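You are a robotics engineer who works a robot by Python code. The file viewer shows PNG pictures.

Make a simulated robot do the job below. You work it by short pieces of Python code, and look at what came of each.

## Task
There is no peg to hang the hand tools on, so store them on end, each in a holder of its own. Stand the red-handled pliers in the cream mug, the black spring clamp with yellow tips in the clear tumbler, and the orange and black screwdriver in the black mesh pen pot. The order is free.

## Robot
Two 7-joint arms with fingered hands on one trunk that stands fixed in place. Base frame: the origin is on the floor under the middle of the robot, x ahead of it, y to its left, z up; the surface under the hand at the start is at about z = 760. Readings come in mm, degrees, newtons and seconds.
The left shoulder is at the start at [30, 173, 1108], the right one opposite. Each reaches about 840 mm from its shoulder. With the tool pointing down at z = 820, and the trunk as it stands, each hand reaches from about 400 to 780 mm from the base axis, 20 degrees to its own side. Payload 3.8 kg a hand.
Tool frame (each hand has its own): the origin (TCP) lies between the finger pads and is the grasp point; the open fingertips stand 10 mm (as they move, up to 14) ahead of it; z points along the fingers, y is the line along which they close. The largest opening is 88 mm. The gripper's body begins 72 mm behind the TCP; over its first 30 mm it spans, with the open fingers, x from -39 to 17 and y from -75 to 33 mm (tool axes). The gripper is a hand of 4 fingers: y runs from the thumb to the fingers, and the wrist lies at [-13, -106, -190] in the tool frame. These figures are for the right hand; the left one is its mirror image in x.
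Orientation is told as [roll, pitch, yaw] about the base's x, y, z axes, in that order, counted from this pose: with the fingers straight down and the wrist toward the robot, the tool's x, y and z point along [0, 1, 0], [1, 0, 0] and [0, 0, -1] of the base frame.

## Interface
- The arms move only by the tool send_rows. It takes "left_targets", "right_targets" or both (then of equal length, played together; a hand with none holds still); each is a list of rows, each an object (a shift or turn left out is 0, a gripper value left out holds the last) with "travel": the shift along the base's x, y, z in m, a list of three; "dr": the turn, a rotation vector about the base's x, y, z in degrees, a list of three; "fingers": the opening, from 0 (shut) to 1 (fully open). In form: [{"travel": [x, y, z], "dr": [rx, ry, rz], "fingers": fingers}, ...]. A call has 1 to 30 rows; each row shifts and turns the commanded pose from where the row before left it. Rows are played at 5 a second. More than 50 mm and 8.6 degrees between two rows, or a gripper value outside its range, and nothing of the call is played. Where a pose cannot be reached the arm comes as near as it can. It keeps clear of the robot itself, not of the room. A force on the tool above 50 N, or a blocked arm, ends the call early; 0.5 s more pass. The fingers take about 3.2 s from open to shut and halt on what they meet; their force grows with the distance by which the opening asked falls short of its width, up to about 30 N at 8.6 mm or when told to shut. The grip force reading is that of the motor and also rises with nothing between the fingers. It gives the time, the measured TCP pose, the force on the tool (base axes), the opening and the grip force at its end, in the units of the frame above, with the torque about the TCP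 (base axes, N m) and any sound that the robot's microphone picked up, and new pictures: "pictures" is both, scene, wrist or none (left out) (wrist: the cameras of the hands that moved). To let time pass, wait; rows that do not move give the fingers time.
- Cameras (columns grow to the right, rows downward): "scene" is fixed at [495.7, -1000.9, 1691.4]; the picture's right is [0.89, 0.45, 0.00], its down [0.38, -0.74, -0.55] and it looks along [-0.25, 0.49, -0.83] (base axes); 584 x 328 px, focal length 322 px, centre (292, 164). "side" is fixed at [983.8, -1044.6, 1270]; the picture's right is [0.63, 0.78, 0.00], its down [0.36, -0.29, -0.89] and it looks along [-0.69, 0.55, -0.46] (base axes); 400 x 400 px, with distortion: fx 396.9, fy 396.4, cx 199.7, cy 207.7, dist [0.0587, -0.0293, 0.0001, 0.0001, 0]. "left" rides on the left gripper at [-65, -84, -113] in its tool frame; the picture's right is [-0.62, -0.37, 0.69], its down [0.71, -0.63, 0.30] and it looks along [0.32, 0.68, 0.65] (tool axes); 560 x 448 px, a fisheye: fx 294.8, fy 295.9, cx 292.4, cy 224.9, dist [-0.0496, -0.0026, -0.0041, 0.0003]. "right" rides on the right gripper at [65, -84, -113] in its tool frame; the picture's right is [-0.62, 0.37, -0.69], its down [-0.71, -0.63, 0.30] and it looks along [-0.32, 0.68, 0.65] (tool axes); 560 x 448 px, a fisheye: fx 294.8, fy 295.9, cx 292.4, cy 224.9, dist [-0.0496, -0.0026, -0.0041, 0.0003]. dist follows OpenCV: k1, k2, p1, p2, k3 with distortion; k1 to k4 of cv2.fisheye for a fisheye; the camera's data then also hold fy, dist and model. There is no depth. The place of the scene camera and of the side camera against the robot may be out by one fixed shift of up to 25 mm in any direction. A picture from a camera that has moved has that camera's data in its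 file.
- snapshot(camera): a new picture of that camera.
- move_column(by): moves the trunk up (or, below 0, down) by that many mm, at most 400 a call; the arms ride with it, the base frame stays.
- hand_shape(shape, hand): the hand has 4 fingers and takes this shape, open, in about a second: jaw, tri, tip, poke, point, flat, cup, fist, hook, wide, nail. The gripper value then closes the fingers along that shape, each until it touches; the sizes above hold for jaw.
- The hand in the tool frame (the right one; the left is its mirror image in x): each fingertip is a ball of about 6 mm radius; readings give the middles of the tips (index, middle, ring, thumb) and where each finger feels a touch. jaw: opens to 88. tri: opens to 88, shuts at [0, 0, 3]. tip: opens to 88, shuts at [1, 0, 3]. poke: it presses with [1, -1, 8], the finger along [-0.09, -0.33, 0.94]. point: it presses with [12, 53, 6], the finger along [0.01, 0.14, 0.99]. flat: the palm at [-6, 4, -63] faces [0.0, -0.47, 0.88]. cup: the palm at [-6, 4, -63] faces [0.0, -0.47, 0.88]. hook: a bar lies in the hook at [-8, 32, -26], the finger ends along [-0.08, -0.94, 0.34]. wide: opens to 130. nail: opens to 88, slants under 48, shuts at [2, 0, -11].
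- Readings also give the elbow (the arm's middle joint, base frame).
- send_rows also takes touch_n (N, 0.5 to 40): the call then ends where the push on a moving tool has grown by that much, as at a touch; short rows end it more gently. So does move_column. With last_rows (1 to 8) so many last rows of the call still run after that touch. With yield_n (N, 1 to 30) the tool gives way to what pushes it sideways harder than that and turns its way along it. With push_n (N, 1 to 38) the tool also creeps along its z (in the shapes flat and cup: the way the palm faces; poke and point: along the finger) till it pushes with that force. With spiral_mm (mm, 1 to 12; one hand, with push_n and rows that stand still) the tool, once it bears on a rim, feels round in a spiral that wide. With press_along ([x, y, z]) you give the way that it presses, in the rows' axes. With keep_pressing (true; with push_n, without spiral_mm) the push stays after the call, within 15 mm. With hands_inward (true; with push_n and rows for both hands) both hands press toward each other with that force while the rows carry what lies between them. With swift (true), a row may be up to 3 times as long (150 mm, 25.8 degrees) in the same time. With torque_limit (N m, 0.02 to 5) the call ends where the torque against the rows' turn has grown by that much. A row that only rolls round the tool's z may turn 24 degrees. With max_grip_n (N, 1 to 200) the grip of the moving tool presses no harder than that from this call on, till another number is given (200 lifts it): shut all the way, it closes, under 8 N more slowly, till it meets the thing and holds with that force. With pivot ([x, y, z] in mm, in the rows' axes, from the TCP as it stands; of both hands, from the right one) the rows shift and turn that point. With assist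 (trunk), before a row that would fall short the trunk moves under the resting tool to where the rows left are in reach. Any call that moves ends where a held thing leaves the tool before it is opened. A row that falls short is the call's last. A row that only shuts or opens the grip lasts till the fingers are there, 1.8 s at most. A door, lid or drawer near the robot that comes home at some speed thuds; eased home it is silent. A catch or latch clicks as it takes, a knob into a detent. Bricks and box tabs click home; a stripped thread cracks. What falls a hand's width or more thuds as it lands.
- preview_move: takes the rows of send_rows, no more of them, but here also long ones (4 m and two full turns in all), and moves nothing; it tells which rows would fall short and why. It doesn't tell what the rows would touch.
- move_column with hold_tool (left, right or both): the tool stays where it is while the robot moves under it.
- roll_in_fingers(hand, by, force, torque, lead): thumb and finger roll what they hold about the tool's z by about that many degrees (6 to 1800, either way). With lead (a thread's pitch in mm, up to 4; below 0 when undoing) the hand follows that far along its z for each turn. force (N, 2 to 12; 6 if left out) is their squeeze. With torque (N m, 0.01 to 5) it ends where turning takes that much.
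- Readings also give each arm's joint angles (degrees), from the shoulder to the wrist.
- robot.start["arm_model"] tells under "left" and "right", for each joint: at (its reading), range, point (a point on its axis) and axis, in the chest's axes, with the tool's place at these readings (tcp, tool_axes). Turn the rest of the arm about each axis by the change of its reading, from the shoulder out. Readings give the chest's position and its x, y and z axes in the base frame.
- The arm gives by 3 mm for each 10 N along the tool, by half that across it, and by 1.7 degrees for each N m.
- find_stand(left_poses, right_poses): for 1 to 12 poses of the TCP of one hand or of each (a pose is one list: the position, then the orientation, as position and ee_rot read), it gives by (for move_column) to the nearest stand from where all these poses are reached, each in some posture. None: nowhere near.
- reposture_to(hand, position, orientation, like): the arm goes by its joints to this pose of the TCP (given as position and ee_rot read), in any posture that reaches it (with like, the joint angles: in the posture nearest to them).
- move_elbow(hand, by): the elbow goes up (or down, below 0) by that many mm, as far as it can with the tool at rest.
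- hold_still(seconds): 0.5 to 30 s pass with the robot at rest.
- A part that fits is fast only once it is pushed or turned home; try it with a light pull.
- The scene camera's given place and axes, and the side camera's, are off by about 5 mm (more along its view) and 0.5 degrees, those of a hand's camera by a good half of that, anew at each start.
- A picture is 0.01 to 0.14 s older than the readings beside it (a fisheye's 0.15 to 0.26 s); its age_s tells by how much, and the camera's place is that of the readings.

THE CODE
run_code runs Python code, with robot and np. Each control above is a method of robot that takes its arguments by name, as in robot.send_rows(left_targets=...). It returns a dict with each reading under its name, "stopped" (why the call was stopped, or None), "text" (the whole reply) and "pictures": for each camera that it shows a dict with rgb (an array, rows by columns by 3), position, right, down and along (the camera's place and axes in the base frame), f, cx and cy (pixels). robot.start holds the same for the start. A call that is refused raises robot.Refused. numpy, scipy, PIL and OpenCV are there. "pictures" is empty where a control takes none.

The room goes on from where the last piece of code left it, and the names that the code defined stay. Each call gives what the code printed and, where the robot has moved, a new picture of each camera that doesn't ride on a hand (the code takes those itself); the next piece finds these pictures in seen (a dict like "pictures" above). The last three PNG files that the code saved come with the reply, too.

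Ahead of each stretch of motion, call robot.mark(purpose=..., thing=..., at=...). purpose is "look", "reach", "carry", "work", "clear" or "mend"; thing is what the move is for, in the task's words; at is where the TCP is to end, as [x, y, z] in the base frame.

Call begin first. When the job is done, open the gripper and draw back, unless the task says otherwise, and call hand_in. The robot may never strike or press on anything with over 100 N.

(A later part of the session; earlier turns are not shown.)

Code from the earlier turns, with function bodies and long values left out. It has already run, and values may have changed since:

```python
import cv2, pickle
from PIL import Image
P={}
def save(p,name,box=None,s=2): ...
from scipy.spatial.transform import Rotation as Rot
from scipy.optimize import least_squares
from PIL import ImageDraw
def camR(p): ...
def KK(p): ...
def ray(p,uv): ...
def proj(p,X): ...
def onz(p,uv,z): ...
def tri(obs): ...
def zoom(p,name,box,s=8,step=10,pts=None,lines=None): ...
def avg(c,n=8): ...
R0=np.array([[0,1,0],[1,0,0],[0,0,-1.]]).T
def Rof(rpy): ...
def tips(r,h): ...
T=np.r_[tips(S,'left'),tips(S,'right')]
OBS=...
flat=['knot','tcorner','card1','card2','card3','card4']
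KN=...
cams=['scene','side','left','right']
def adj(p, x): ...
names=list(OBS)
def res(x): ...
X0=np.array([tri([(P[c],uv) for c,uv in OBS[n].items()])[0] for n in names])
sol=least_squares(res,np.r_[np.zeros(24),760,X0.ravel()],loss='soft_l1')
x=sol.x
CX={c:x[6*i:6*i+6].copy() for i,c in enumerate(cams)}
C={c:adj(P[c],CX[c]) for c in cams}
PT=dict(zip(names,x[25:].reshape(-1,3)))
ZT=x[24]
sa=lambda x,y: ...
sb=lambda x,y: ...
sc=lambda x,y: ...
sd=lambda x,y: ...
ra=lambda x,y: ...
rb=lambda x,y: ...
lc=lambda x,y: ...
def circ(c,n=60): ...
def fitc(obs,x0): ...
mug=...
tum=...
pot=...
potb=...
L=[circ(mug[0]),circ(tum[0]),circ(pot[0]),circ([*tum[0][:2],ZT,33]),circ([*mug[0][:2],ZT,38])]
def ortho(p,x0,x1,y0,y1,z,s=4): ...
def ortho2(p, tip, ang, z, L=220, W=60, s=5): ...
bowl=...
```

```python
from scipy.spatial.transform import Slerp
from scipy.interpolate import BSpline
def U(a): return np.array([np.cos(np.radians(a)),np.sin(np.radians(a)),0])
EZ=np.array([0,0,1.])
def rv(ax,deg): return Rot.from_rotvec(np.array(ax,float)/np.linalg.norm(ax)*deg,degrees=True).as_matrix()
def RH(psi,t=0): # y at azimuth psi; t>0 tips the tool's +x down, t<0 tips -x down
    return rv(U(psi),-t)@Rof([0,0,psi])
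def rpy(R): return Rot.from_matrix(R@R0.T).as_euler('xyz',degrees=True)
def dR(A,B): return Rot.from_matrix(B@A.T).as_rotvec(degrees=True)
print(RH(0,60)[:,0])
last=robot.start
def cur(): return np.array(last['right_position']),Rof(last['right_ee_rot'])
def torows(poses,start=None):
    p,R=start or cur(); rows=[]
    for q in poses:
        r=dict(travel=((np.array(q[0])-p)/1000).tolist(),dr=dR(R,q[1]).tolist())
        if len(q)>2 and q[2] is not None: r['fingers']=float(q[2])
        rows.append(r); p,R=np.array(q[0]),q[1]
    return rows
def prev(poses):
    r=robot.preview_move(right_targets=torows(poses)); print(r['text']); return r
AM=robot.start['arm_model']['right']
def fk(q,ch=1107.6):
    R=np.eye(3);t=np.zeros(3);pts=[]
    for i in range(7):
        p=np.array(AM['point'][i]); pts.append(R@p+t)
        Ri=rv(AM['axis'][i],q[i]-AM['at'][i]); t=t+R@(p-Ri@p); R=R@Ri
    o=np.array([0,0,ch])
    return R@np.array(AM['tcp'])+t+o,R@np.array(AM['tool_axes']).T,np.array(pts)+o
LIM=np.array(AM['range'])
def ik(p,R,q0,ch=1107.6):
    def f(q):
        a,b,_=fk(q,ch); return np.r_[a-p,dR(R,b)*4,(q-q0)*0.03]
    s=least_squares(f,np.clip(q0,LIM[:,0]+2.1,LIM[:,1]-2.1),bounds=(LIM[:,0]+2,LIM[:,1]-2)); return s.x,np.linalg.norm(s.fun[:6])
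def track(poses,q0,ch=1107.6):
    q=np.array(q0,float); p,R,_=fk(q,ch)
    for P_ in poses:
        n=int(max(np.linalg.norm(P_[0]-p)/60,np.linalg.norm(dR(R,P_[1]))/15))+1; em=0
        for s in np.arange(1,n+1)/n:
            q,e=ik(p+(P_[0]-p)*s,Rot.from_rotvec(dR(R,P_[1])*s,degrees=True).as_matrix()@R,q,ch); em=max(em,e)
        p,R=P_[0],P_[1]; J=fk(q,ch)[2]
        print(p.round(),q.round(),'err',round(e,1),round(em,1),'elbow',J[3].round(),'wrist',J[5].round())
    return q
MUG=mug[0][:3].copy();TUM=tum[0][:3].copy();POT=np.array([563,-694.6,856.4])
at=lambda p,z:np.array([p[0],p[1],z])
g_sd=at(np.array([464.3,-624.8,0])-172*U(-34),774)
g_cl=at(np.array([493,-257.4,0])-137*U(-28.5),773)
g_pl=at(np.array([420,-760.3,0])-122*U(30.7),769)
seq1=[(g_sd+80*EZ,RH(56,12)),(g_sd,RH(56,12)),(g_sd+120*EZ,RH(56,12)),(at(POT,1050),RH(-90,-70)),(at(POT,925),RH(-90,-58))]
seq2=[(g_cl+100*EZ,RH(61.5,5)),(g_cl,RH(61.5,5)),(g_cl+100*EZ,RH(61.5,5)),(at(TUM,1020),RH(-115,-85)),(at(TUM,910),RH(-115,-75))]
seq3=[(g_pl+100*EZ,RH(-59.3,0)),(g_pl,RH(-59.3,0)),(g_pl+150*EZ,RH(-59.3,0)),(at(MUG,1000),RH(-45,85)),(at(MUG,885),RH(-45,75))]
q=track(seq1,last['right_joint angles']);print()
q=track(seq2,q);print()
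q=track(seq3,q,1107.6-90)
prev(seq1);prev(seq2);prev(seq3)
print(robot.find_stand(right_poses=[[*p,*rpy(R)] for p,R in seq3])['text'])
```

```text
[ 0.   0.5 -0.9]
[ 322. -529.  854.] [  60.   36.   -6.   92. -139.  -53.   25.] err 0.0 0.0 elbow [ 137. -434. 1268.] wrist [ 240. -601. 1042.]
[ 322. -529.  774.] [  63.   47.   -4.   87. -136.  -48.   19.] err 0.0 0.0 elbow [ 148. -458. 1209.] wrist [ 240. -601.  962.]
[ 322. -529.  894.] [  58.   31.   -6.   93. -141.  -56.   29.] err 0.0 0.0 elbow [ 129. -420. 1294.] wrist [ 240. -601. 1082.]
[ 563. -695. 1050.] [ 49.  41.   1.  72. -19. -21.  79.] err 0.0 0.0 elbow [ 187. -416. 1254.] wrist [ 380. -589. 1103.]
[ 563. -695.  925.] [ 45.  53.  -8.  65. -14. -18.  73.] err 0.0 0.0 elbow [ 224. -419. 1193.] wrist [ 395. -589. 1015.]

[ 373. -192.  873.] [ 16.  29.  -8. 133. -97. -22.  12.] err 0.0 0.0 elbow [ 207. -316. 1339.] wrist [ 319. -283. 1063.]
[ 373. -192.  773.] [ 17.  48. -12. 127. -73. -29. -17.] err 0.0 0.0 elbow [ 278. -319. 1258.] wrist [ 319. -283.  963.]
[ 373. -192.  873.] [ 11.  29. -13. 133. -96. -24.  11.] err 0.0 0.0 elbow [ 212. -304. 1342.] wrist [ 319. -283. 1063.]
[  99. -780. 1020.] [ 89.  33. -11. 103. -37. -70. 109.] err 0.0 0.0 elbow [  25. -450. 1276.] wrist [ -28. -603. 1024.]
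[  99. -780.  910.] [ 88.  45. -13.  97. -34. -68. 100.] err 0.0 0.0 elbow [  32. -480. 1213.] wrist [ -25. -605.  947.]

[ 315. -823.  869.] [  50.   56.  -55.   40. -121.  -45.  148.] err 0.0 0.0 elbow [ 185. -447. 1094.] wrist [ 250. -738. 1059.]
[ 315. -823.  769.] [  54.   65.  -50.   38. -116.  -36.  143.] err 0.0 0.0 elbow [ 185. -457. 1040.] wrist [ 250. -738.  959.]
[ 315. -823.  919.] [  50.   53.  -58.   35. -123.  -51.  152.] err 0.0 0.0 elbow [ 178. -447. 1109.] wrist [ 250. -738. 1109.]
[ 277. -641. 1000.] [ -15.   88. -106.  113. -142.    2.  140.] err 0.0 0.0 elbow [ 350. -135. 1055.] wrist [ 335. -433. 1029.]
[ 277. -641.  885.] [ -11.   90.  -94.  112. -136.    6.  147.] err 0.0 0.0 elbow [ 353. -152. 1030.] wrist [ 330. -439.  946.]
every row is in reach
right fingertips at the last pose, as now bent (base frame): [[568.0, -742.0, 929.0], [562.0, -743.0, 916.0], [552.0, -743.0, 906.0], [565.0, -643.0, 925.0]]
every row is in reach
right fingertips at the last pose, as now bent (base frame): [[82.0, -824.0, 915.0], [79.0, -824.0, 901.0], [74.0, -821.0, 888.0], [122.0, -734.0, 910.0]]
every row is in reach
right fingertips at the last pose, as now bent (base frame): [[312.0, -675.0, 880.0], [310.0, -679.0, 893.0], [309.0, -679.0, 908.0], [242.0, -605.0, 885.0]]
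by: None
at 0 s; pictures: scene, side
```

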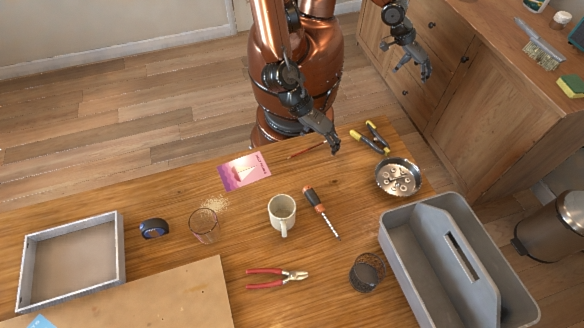

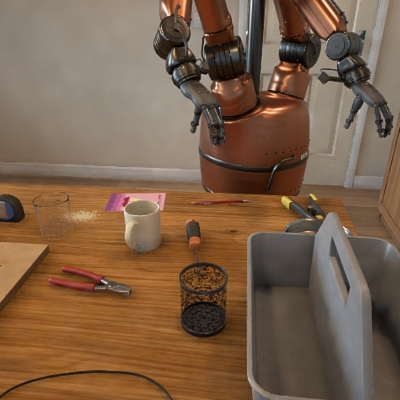

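```python
def sm(s): s=np.clip(s,0,1); return s*s*(3-2*s)
def path(ctrl,Rf,ff=None,dmax=40,amax=7.6,ramp=3,nmin=4):
    ctrl=np.array(ctrl,float); n=len(ctrl); k=min(3,n-1)
    kn=np.r_[np.zeros(k),np.linspace(0,1,n-k+1),np.ones(k)]; B=BSpline(kn,ctrl,k)
    ss=np.linspace(0,1,301); ps=B(ss); Rs=[Rf(s) for s in ss]
    c=np.r_[0,np.cumsum([((np.linalg.norm(ps[i+1]-ps[i])/dmax)**4+(np.linalg.norm(dR(Rs[i],Rs[i+1]))/amax)**4)**.25+1e-9 for i in range(300)])]
    N=nmin
    while True:
        i=np.arange(N); w=np.minimum(1,np.minimum(i+1,N-i)/(ramp+.0))
        if w.sum()>=c[-1]: break
        N+=1
    sv=np.interp(np.cumsum(w)/w.sum()*c[-1],c,ss)
    return [(B(s),Rf(s),None if ff is None else ff(s)) for s in sv]
def slerp(A,B,s0=0,s1=1,f=sm):
    v=dR(A,B); return lambda s:Rot.from_rotvec(v*f((s-s0)/(s1-s0)),degrees=True).as_matrix()@A
def show(r):
    print('\n'.join(l for l in r['text'].split('\n') if not l.startswith(('left_','chest axes'))))
def go(poses,**kw):
    global last
    rows=torows(poses); print(len(rows),'rows')
    for i in range(0,len(rows),30):
        k=dict(kw)
        if i+30<len(rows): k.pop('pictures',None)
        last=robot.send_rows(right_targets=rows[i:i+30],**k)
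        if last['stopped']: break
    show(last); return last
def snap(c,n=2): return adj(avg(c,n),CX[c])
Rsd=rv(U(-34),-6)@RH(56,12)
print('wrist',Rsd@np.array([-13,-106,-190]),RH(56,12)@np.array([-13,-106,-190]))
p0,Rc=cur(); pre=g_sd+55*EZ
tr=path([p0,pre+70*EZ,pre],slerp(Rc,Rsd,0,.85),lambda s:0.64)
assert (Rsd@np.array([-13,-106,-190]))[2]>(RH(56,12)@np.array([-13,-106,-190]))[2]
robot.mark(purpose='reach',thing='orange and black screwdriver',at=(g_sd+4*EZ).tolist())
go(tr)
W1=snap('right'); S1=snap('side')
ax=[np.linspace([464.3,-624.8,763.3],[291.6,-508.4,775],20),circ(mug[0])]
zoom(W1,'a.png',(100,100,460,448),3,step=20,pts=np.r_[tips(last,'right'),[PT['knot'],PT['sdhole'],g_sd]],lines=ax)
zoom(S1,'b.png',(90,110,260,300),6,pts=tips(last,'right'))
```

```text
wrist [-70.1 -56.1 198.6] [-81.5 -72.9 188.6]
11 rows
time: 2.8
right_position: [322.3, -525.3, 829.3]
right_ee_rot: [-11.8, 6.1, 56.1]
right_wrist_force: [0.7, 0.7, 0.7]
right_torque: [0.0, 0.0, 0.02]
right_opening: 58.2
right_finger_force: 0.0
right_shape: jaw
right_fingertips: [[4.8, 33.9, 4.2], [-9.4, 34.3, 3.5], [-23.3, 34.5, 0.6], [-0.1, -34.4, 3.0]]
right_joint angles: [56.9, 37.3, -6.6, 94.7, -140.1, -44.5, 25.0]
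right_elbow: [147.4, -434.6, 1266.2]
right joints allow a turn about the tool's z of: [360.0, -230.0]
trunk travel left (down, up): [-115.0, 475.0]
chest position: [0.1, -0.2, 1107.8]
at 3 s; pictures: scene, side, a.png, b.png
```

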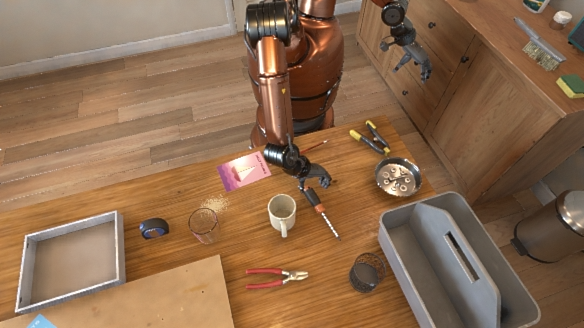

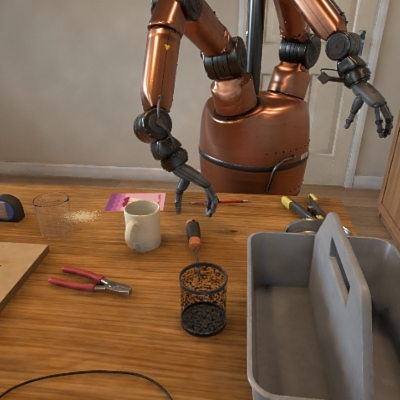

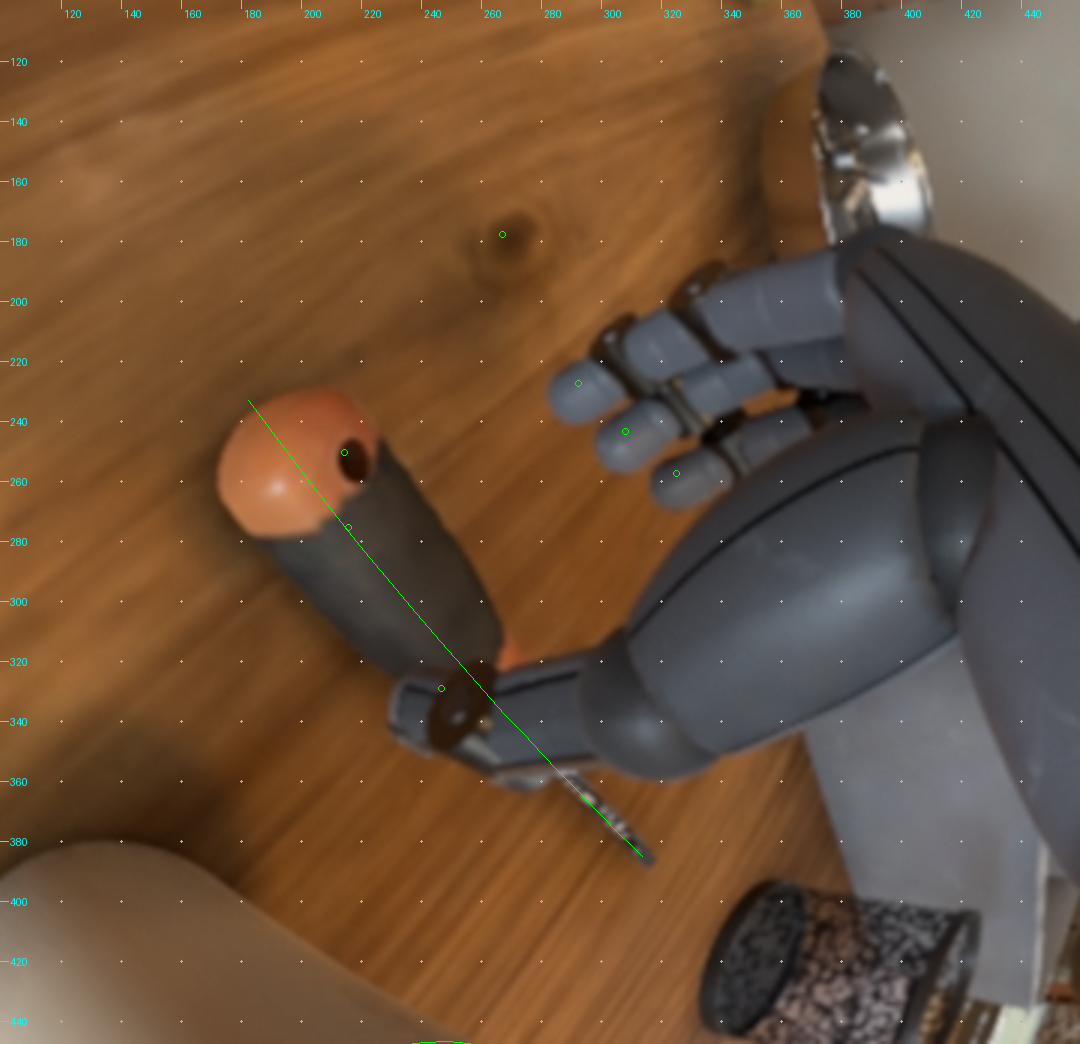

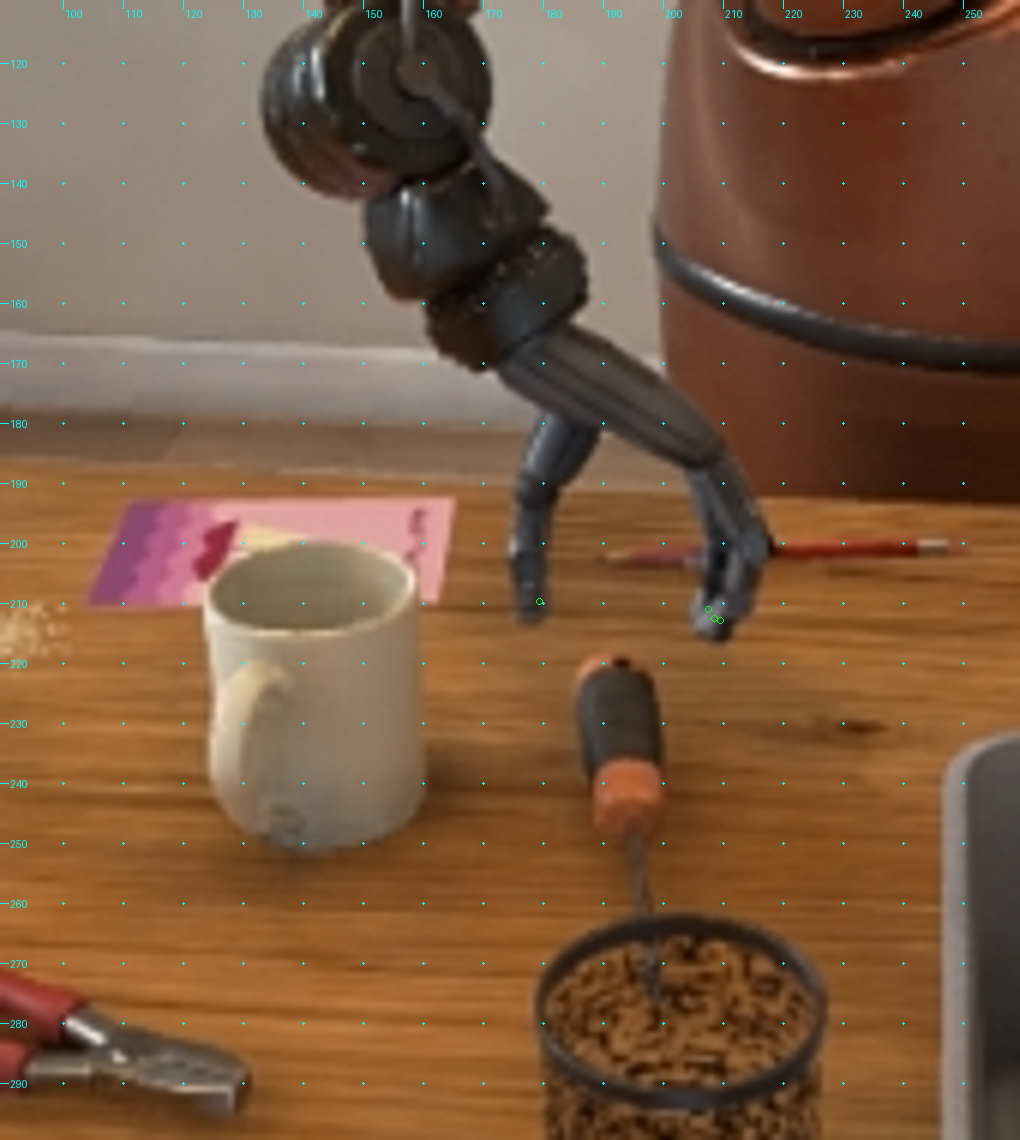

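```python
def fkr(r):
    a,b,_=fk(r['right_joint angles'],r['chest position'][2]); return a,b
print(fkr(last)[0],rpy(fkr(last)[1]),W1['position'])
CMD=[pre+np.array([0.6,1.5,0.4]),Rsd]
def cur(): return CMD[0].copy(),CMD[1].copy()
def meas(r=None):
    r=r or last; a,b=fkr(r); return (a+np.array(r['right_position']))/2,slerp(b,Rof(r['right_ee_rot']))(.5)
def go(poses,**kw):
    global last,CMD
    rows=torows(poses); print(len(rows),'rows')
    for i in range(0,len(rows),30):
        last=robot.send_rows(right_targets=rows[i:i+30],**kw)
        if last['stopped']: break
    CMD=list(meas()) if last['stopped'] else [np.array(poses[-1][0]),poses[-1][1]]
    show(last); print('cmd',CMD[0],rpy(CMD[1]),'fk',fkr(last)[0]); return last
def grip(f,n=1,**kw): return go([(*cur(),f)]*n,**kw)
G=g_sd+np.array([0.5,0,1.5])
go(path([cur()[0],G],lambda s:Rsd,lambda s:0.64-0.08*(s>0.4),dmax=18,ramp=2))
if not last['stopped']: grip(0,2,max_grip_n=20)
W1=snap('right'); S1=snap('side')
zoom(W1,'a.png',(100,100,460,448),3,step=20,pts=np.r_[tips(last,'right'),[PT['knot'],PT['sdhole'],g_sd]],lines=ax)
zoom(S1,'b.png',(90,110,260,300),6,pts=tips(last,'right'))
```

```text
[ 322.1 -526.1  828.2] [-11.8   6.1  56. ] [ 211.9 -539.6  931.7]
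4 rows
time: 4.0
right_position: [322.6, -528.1, 774.2]
right_ee_rot: [-11.7, 6.0, 55.9]
right_wrist_force: [0.7, -0.1, -0.5]
right_torque: [0.01, -0.02, -0.01]
right_opening: 49.4
right_finger_force: 0.0
right_shape: jaw
right_fingertips: [[4.4, 29.8, 3.4], [-9.2, 29.9, 2.7], [-22.9, 31.7, 0.6], [0.4, -30.7, 3.4]]
right_joint angles: [58.8, 45.0, -5.8, 90.9, -137.3, -42.0, 20.6]
right_elbow: [157.4, -449.0, 1221.9]
right joints allow a turn about the tool's z of: [40.0, -230.0]
trunk travel left (down, up): [-115.0, 475.0]
chest position: [0.1, -0.2, 1107.8]
cmd [ 322.2 -528.6  775.5] [-12.   6.  56.] fk [ 321.5 -527.7  775.9]
2 rows
time: 5.8
right_position: [322.6, -528.1, 774.4]
right_ee_rot: [-11.6, 6.0, 56.1]
right_wrist_force: [0.7, 1.3, 0.8]
right_mean force: [0.05, 0.43, 0.38]
right_torque: [0.0, 0.0, 0.03]
right_opening: 22.3
right_finger_force: 20.4
right_shape: jaw
right_fingertips: [[3.7, 18.0, 2.7], [-10.5, 17.5, 2.8], [-23.1, 18.8, 0.2], [0.7, -21.7, 2.9]]
right_touch: [[5.0, 15.5, 2.9], [-10.3, 14.1, 3.0], [-21.9, 13.6, 1.0], [1.4, -17.1, 3.2]]
right_joint angles: [58.7, 44.9, -5.8, 90.9, -137.3, -42.0, 20.6]
right_elbow: [159.3, -449.7, 1222.0]
right joints allow a turn about the tool's z of: [40.0, -230.0]
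trunk travel left (down, up): [-115.0, 475.0]
chest position: [0.1, -0.2, 1107.8]
cmd [ 322.2 -528.6  775.5] [-12.   6.  56.] fk [ 322.4 -527.8  776.8]
at 6 s; pictures: scene, side, a.png, b.png
```

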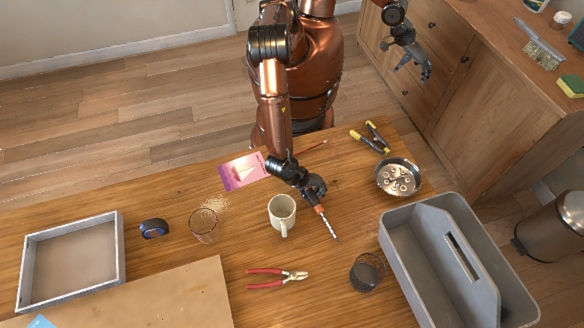

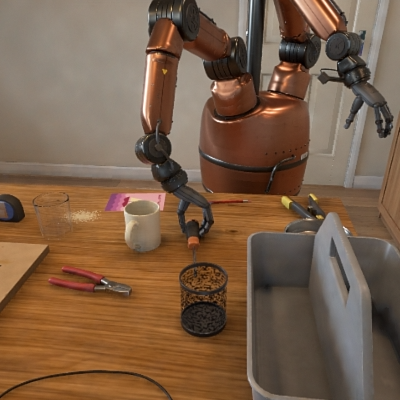

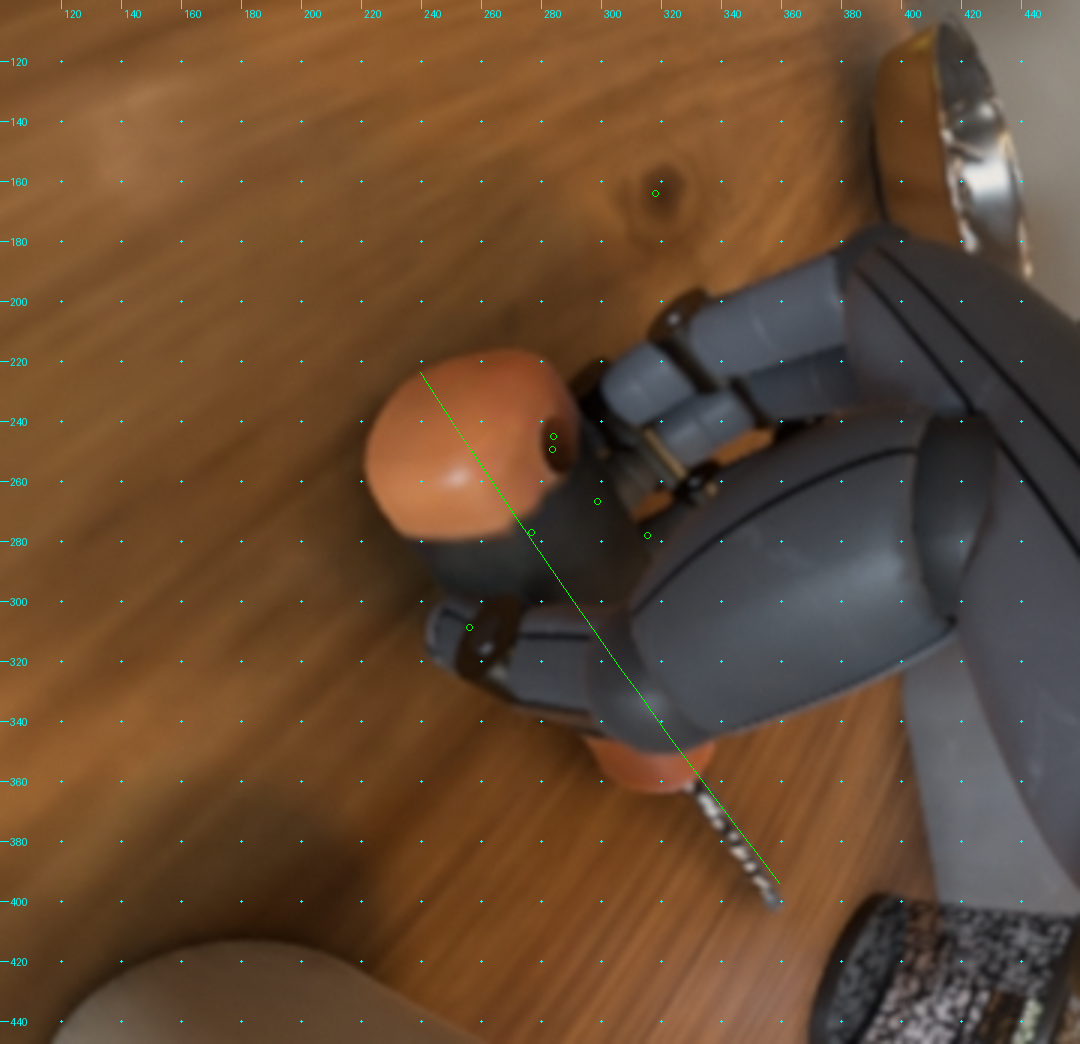

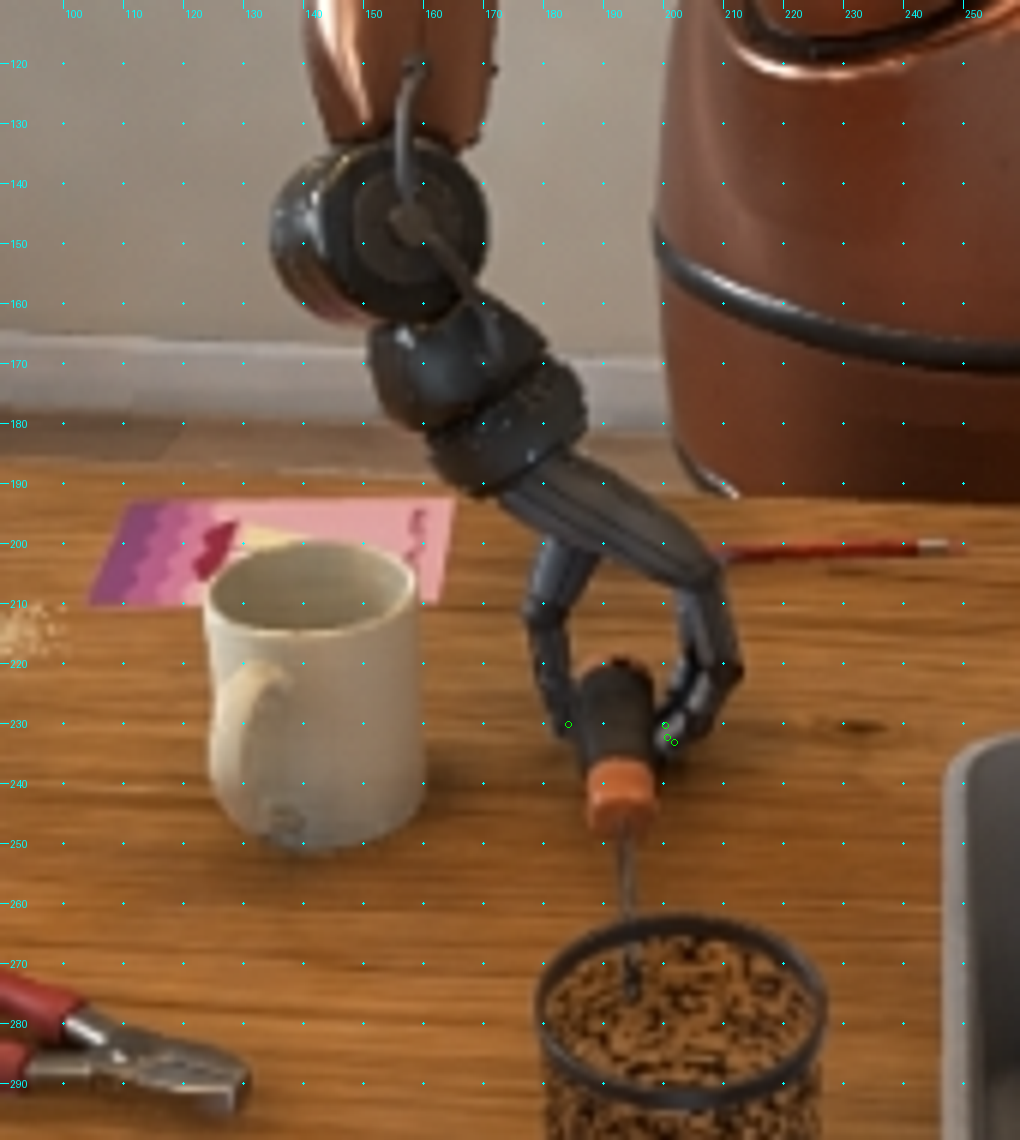

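```python
p,R=meas()
tipw,e=tri([(W1,(358.8,402.5)),(S1,(194.8,275.8))]); print(tipw,e)
sd_tip=R.T@(tipw-p); print('tip in tool',sd_tip)
sd_mid=np.array([0,-1,1.]); sd_ax=(sd_tip-sd_mid)/np.linalg.norm(sd_tip-sd_mid)
def seg(a,b,r0,r1=None,n=8): return [(*q,r) for q,r in zip(np.linspace(a,b,n),np.linspace(r0,r1 or r0,n))]
def handm(w=30):
    return np.array(seg([0,-w,3],[0,-w-8,-50],7,10)+seg([0,-w-8,-50],[-5,-35,-95],12,20)+seg([5,w,3],[10,w+15,-30],7,9)+seg([-23,w,0],[-30,w+15,-30],7,9)+seg([10,w+15,-30],[8,15,-75],9,11)+seg([-30,w+15,-30],[-29,15,-75],9,11)+seg([-11,10,-80],[-13,-60,-125],26,32)+seg([-13,-70,-140],[-13,-106,-190],40,50)+[(65,-84,-113,22)])
OB={'mug':[*MUG,40],'mugh':[303,-690,840,22],'pot':[*POT,42],'tum':[*TUM,39],'bowl':[550,-350,800,76]}
def clear(poses,obj,w=30,skip=()):
    M={'hand':handm(w)}
    if obj is not None: M['obj']=np.array(obj)
    for nm,m in M.items():
        out={}
        for i,q in enumerate(poses):
            X=q[0]+m[:,:3]@q[1].T; r=m[:,3]; D={'table':X[:,2]-ZT-r}
            for k,o in OB.items():
                a=np.linalg.norm(X[:,:2]-o[:2],axis=1)-o[3]; b=X[:,2]-o[2]
                if k in('mug','pot','tum'): D[k]=np.hypot(a,np.maximum(b,0))-r
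                else: D[k]=np.hypot(np.maximum(a,0),np.maximum(b,0))-r
            u=(X-[545,-571,0])@U(-45); v=(X-[545,-571,0])@U(45)
            bx=lambda u0,u1,v0,v1,z:np.sqrt(np.maximum(0,np.maximum(u0-u,u-u1))**2+np.maximum(0,np.maximum(v0-v,v-v1))**2+np.maximum(0,X[:,2]-z)**2)-r
            D['caddy']=np.minimum(bx(-35,400,0,260,878),bx(-25,400,115,145,975))
            for k,d in D.items():
                if k not in out or d.min()<out[k][0]: out[k]=(round(float(d.min())),i)
        print(nm,out)
sd_obj=seg(sd_tip,sd_tip-100*sd_ax,3,n=12)+seg(sd_tip-112*sd_ax,sd_tip-192*sd_ax,13,16)
Rp=RH(-90,-62); aw=Rp@sd_ax; print('axis in world',aw.round(2).tolist(),np.degrees(np.arccos(-aw[2])))
above=at(POT,POT[2]+25)-Rp@sd_tip+np.array([-12,0,0]); print(above)
p0,Rc=cur()
tr=path([p0,p0+110*EZ,at(p0+[40,-10,0],1040),at(above+[-70,50,0],1075),above],slerp(Rc,Rp,.1,1,lambda s:sm(s)))
print(len(tr)); clear(tr[2:],sd_obj)
for q in tr[::2]: print(q[0],q[0]+q[1]@sd_tip)
prev(tr);
```

```text
[ 459.9 -631.9  766.4] [0.4 0.4]
tip in tool [-166.3   -8.7   44.9]
axis in world [-0.23, 0.04, -0.97] 13.458537278380296
[ 589.5 -703.3 1049.4]
26
hand {'table': (83, 0), 'mug': (45, 0), 'mugh': (107, 0), 'pot': (166, 23), 'tum': (228, 0), 'bowl': (171, 0), 'caddy': (143, 1)}
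obj {'table': (80, 0), 'mug': (63, 0), 'mugh': (107, 0), 'pot': (31, 22), 'tum': (279, 12), 'bowl': (197, 0), 'caddy': (80, 23)}
[ 322.3 -528.6  788.8] [ 459.6 -632.8  780.4]
[ 326.5 -530.   855. ] [ 463.  -635.1  846.3]
[ 339.  -535.3  918.6] [ 457.4 -659.7  902.1]
[ 352.6 -542.1  954.9] [ 444.9 -684.6  924.4]
[ 367.  -550.   980.6] [ 430.8 -702.8  932.3]
[ 382.6 -559.3 1000.9] [ 417.8 -713.5  932.2]
[ 399.9 -570.2 1017.7] [ 408.3 -716.9  927.3]
[ 419.2 -582.9 1031.7] [ 404.5 -713.5  920.1]
[ 440.7 -597.5 1043.4] [ 408.3 -704.9  912.3]
[ 465.2 -614.6 1052.7] [ 421.6 -692.9  905.3]
[ 494.2 -635.1 1059.1] [ 446.6 -680.8  899.7]
[ 532.1 -662.2 1060.9] [ 487.9 -674.6  894.6]
[ 579.  -695.8 1052.8] [ 540.3 -687.9  884.9]
every row is in reach
right fingertips at the last pose, as now bent (base frame): [[594.0, -721.0, 1051.0], [588.0, -721.0, 1039.0], [579.0, -721.0, 1029.0], [593.0, -682.0, 1049.0]]
at 6 s; pictures: scene, side
```

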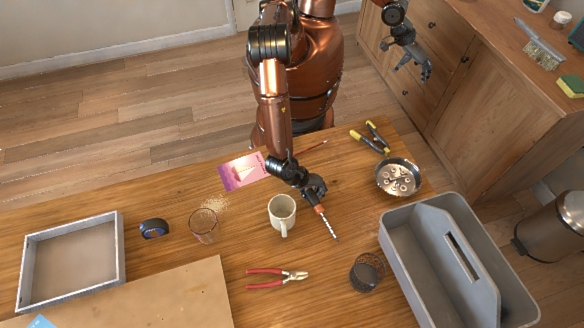

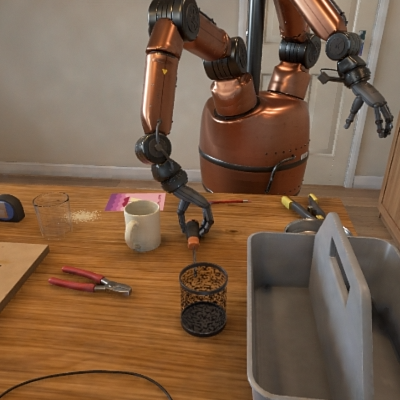

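```python
robot.mark(purpose='carry',thing='orange and black screwdriver',at=[598,-704,928])
go(tr)
W1=snap('right'); S1=snap('side'); S2=snap('scene')
p,R=meas(); L=[np.linspace(p+R@sd_tip,p+R@(sd_tip-208*sd_ax),12),circ([*POT,42]),circ([*POT[:2],762,41])]
zoom(W1,'a.png',(200,180,500,448),4,step=20,lines=L)
zoom(S1,'b.png',(130,90,290,345),4,lines=L)
zoom(S2,'c.png',(310,170,450,300),7,lines=L)
```

```text
26 rows
time: 11.9
right_position: [588.3, -701.8, 1049.5]
right_ee_rot: [62.2, -0.1, -90.2]
right_wrist_force: [0.6, -1.2, -0.8]
right_torque: [-0.03, -0.02, 0.03]
right_opening: 21.2
right_finger_force: 19.5
right_shape: jaw
right_fingertips: [[4.6, 17.3, 2.7], [-9.1, 17.6, 3.8], [-22.4, 17.8, 0.9], [-0.7, -21.0, 3.2]]
right_touch: [[4.3, 14.6, 3.1], [-9.1, 14.7, 4.2], [-22.0, 15.3, 1.2], [-0.3, -17.7, 2.9]]
right_joint angles: [42.3, 44.6, -6.0, 60.4, -19.9, -7.3, 80.7]
right_elbow: [213.9, -405.6, 1240.4]
right joints allow a turn about the tool's z of: [40.0, -70.0]
trunk travel left (down, up): [-115.0, 475.0]
chest position: [0.2, -0.3, 1107.4]
cmd [ 589.5 -703.3 1049.4] [ 62.   0. -90.] fk [ 588.4 -701.9 1050.2]
at 12 s; pictures: scene, side, a.png, b.png, c.png
```

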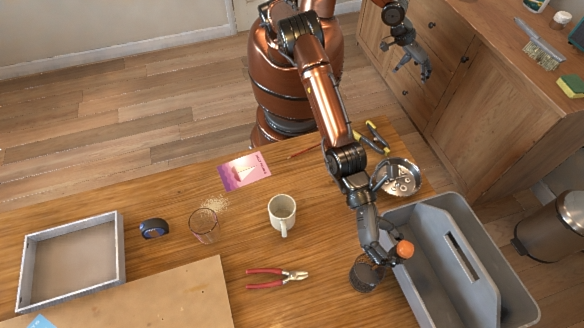

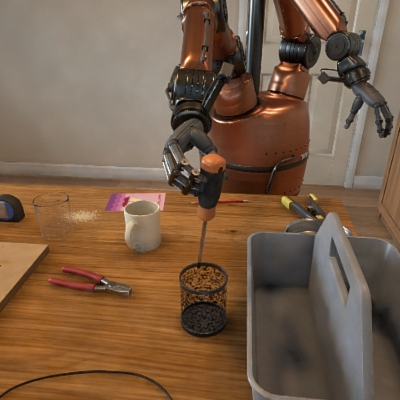

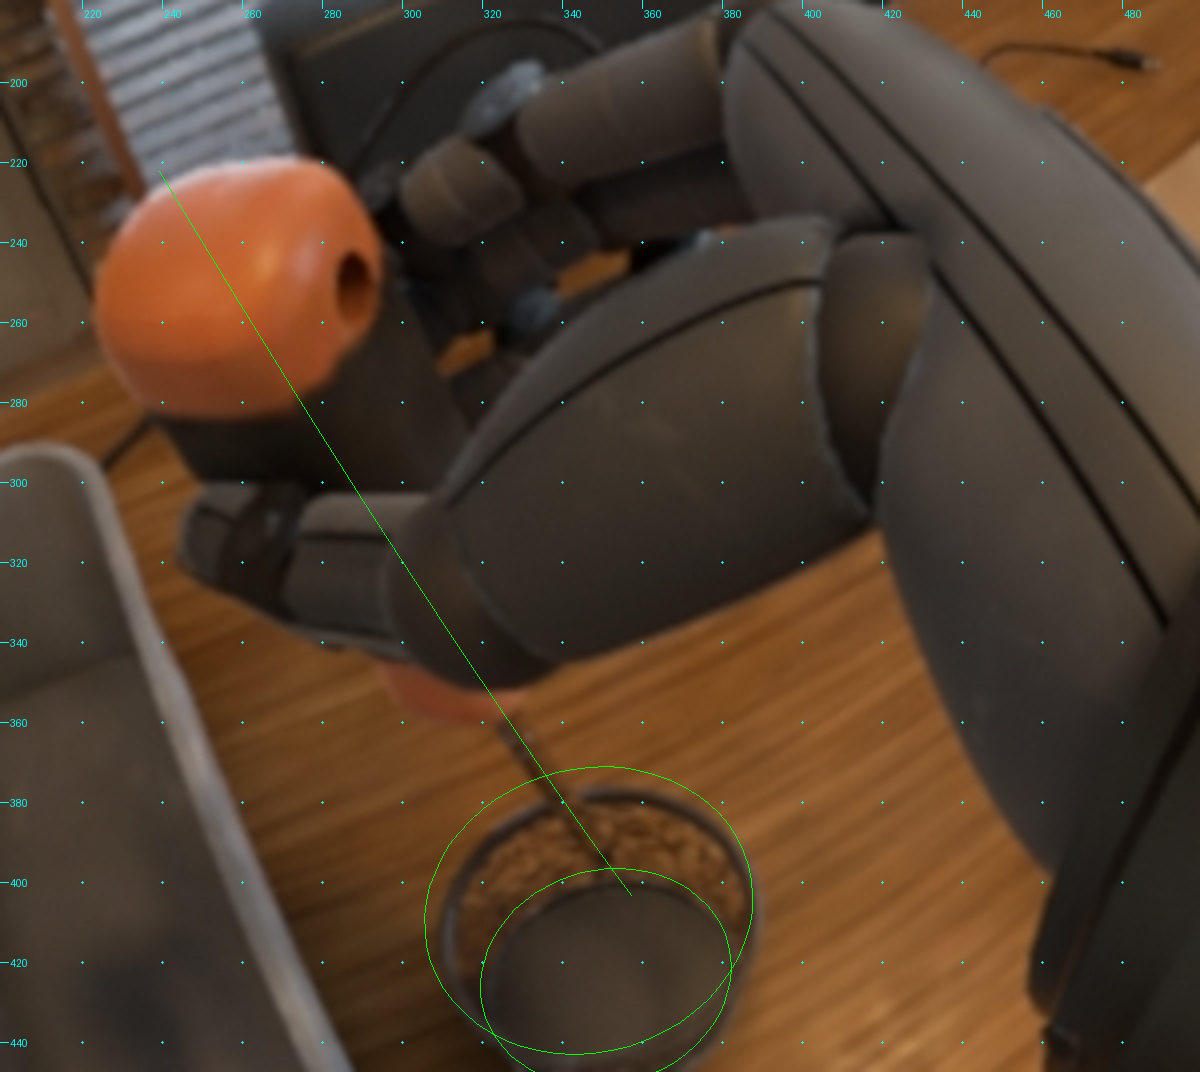

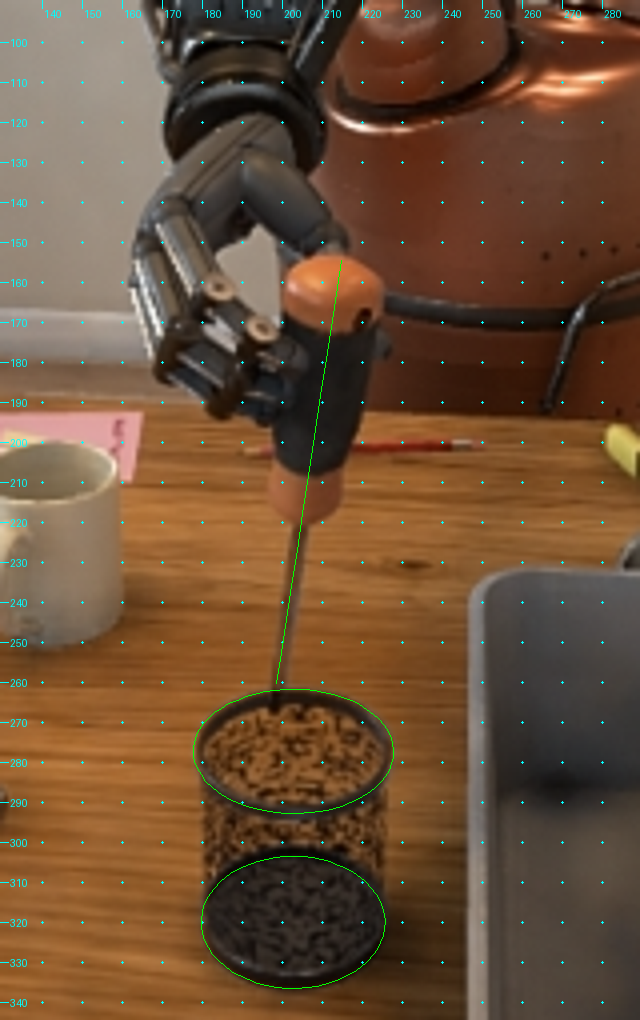

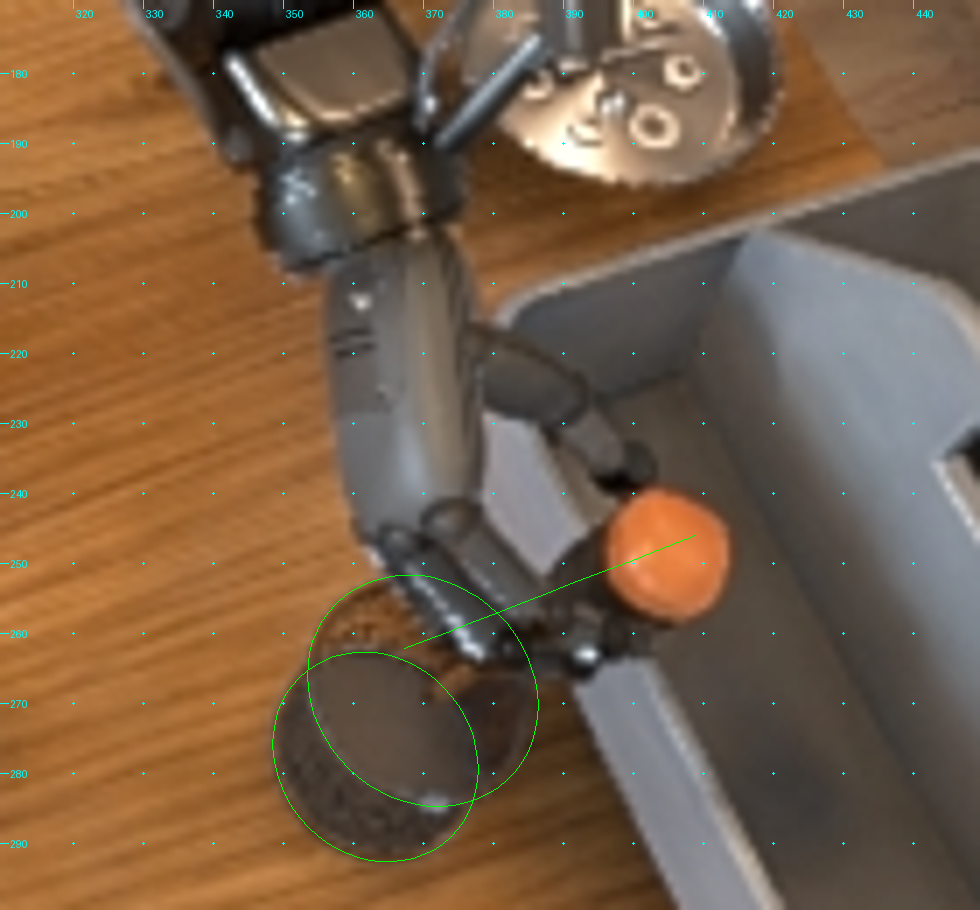

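```python
p,R=meas()
tipw,e=tri([(W1,(352,397.8)),(S1,(198,267.5))]); print(tipw,e)
wa=lambda x,y:(x/4+199.5,y/4+179.5)
pf=fitc([(W1,[wa(*q) for q in [(443,940),(480,842),(605,786),(715,826),(762,920),(730,1030)]]),(C['side'],[sc(*q) for q in [(955,585),(1100,494),(1249,585),(1100,682)]])],[563,-695,856,41]); print(pf)
t2=R.T@(tipw-p); print(t2,np.linalg.norm(t2)); sd_tip=t2/np.linalg.norm(t2)*173
sd_ax=(sd_tip-sd_mid)/np.linalg.norm(sd_tip-sd_mid)
POT=at((POT+2*pf[0][:3])/3,856); OB['pot']=[*POT,40]
CMD=[p,Rp]
sd_obj=seg(sd_tip,sd_tip-100*sd_ax,3,n=12)+seg(sd_tip-112*sd_ax,sd_tip-192*sd_ax,13,16)
for t in np.arange(-62,-40,.5):
    Rq=RH(-90,t); aw=Rq@sd_ax
    if np.degrees(np.arccos(-aw[2]))>=25.5: break
ld=-at(aw,0)/np.linalg.norm(aw[:2]); print(t,ld.round(2).tolist())
fin=at(POT,761)-25*ld-Rq@sd_tip; print(fin)
tr=path([p,(p+fin)/2+[4,0,8],fin+12*EZ],slerp(Rp,Rq,.1,1),dmax=20,amax=4,ramp=2)
clear(tr+[(fin,Rq)],sd_obj,20); 
print([ (q[0]+q[1]@sd_tip-POT).round().tolist() for q in tr])
prev(tr+[(fin,Rq)]);
```

```text
[ 557.9 -700.5  874.6] [0.3 0.3]
(array([ 558. , -689.8,  850.9,   42.7]), np.float64(2.6186097862291504))
[-169.2   -1.6   54.8] 177.90604652751023
-46.5 [1.0, -0.01, -0.0]
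[ 609.3 -692.8  917.1]
hand {'table': (135, 8), 'mug': (189, 8), 'mugh': (207, 8), 'pot': (37, 8), 'tum': (367, 8), 'bowl': (245, 8), 'caddy': (38, 8)}
obj {'table': (0, 8), 'mug': (219, 6), 'mugh': (206, 6), 'pot': (4, 8), 'tum': (402, 6), 'bowl': (261, 8), 'caddy': (35, 8)}
[[1.0, -8.0, 14.0], [2.0, -7.0, -4.0], [-2.0, -5.0, -19.0], [-9.0, -4.0, -33.0], [-16.0, -3.0, -45.0], [-22.0, -2.0, -58.0], [-25.0, -1.0, -74.0], [-25.0, 0.0, -83.0]]
every row is in reach
right fingertips at the last pose, as now bent (base frame): [[616.0, -711.0, 918.0], [607.0, -712.0, 907.0], [596.0, -712.0, 899.0], [613.0, -673.0, 914.0]]
at 12 s; pictures: scene, side
```

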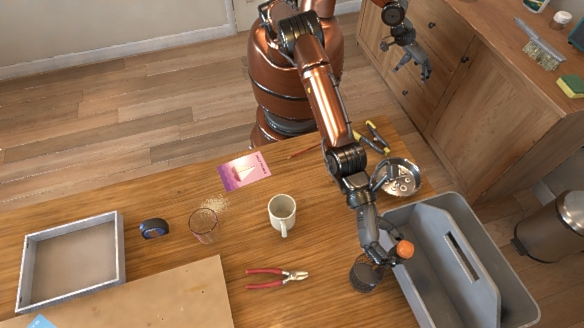

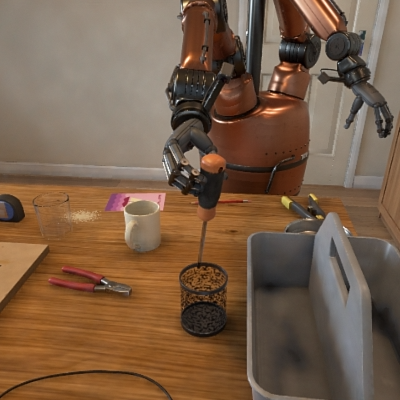

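```python
robot.mark(purpose='carry',thing='orange and black screwdriver',at=fin.tolist())
go(tr)
if not last['stopped']: go([(fin+(12-3*i)*EZ,Rq) for i in range(1,7)],touch_n=1.5)
W1=snap('right'); S1=snap('side'); S2=snap('scene')
p,R=meas(); L=[np.linspace(p+R@sd_tip,p+R@(sd_tip-208*sd_ax),12),circ([*POT,42]),circ([*POT[:2],762,41])]
print(p+R@sd_tip)
zoom(W1,'a.png',(200,180,500,448),4,step=20,lines=L)
zoom(S1,'b.png',(150,190,290,345),6,lines=L)
```

```text
8 rows
time: 14.0
right_position: [611.0, -693.6, 926.2]
right_ee_rot: [46.7, -0.3, -90.0]
right_wrist_force: [0.3, 0.5, -1.5]
right_torque: [0.0, -0.06, -0.03]
right_opening: 21.2
right_finger_force: 20.3
right_shape: jaw
right_fingertips: [[4.6, 17.3, 2.7], [-9.1, 17.6, 3.8], [-22.4, 17.8, 0.9], [-0.7, -21.0, 3.2]]
right_touch: [[5.1, 13.8, 3.3], [-8.9, 14.9, 4.8], [-22.0, 14.2, 1.5], [0.8, -17.4, 3.1]]
right_joint angles: [36.7, 61.8, -18.4, 43.9, -15.9, 4.7, 79.0]
right_elbow: [262.4, -392.0, 1155.8]
right joints allow a turn about the tool's z of: [20.0, -60.0]
trunk travel left (down, up): [-115.0, 475.0]
chest position: [0.2, -0.3, 1107.4]
cmd [ 609.3 -692.8  929.1] [ 46.5   0.  -90. ] fk [ 610.2 -692.2  926.6]
6 rows
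time: 15.9
right_position: [610.2, -696.1, 915.2]
right_ee_rot: [46.5, -0.1, -90.0]
right_wrist_force: [-0.1, -0.3, -0.2]
right_torque: [0.03, 0.02, 0.03]
right_opening: 21.6
right_finger_force: 19.9
right_shape: jaw
right_fingertips: [[4.6, 17.3, 2.7], [-9.4, 16.8, 2.4], [-24.0, 16.7, -0.7], [0.1, -20.7, 3.2]]
right_touch: [[5.3, 14.6, 3.3], [-8.8, 13.5, 3.2], [-23.5, 13.2, 1.2], [1.2, -17.2, 3.7]]
right_joint angles: [37.7, 63.6, -17.6, 41.8, -15.7, 5.0, 78.4]
right_elbow: [264.2, -393.8, 1145.8]
right joints allow a turn about the tool's z of: [20.0, -60.0]
trunk travel left (down, up): [-115.0, 475.0]
chest position: [0.2, -0.4, 1107.4]
stopped in row 6 (right hand): the force on the tool changed by as much as was asked; the commanded pose now lies on the row's line, as far along as the tool got
cmd [ 610.1 -695.3  915.3] [ 46.5  -0.1 -90. ] fk [ 609.9 -694.6  915.5]
[ 535.5 -694.   759.2]
at 16 s; pictures: scene, side, a.png, b.png
```

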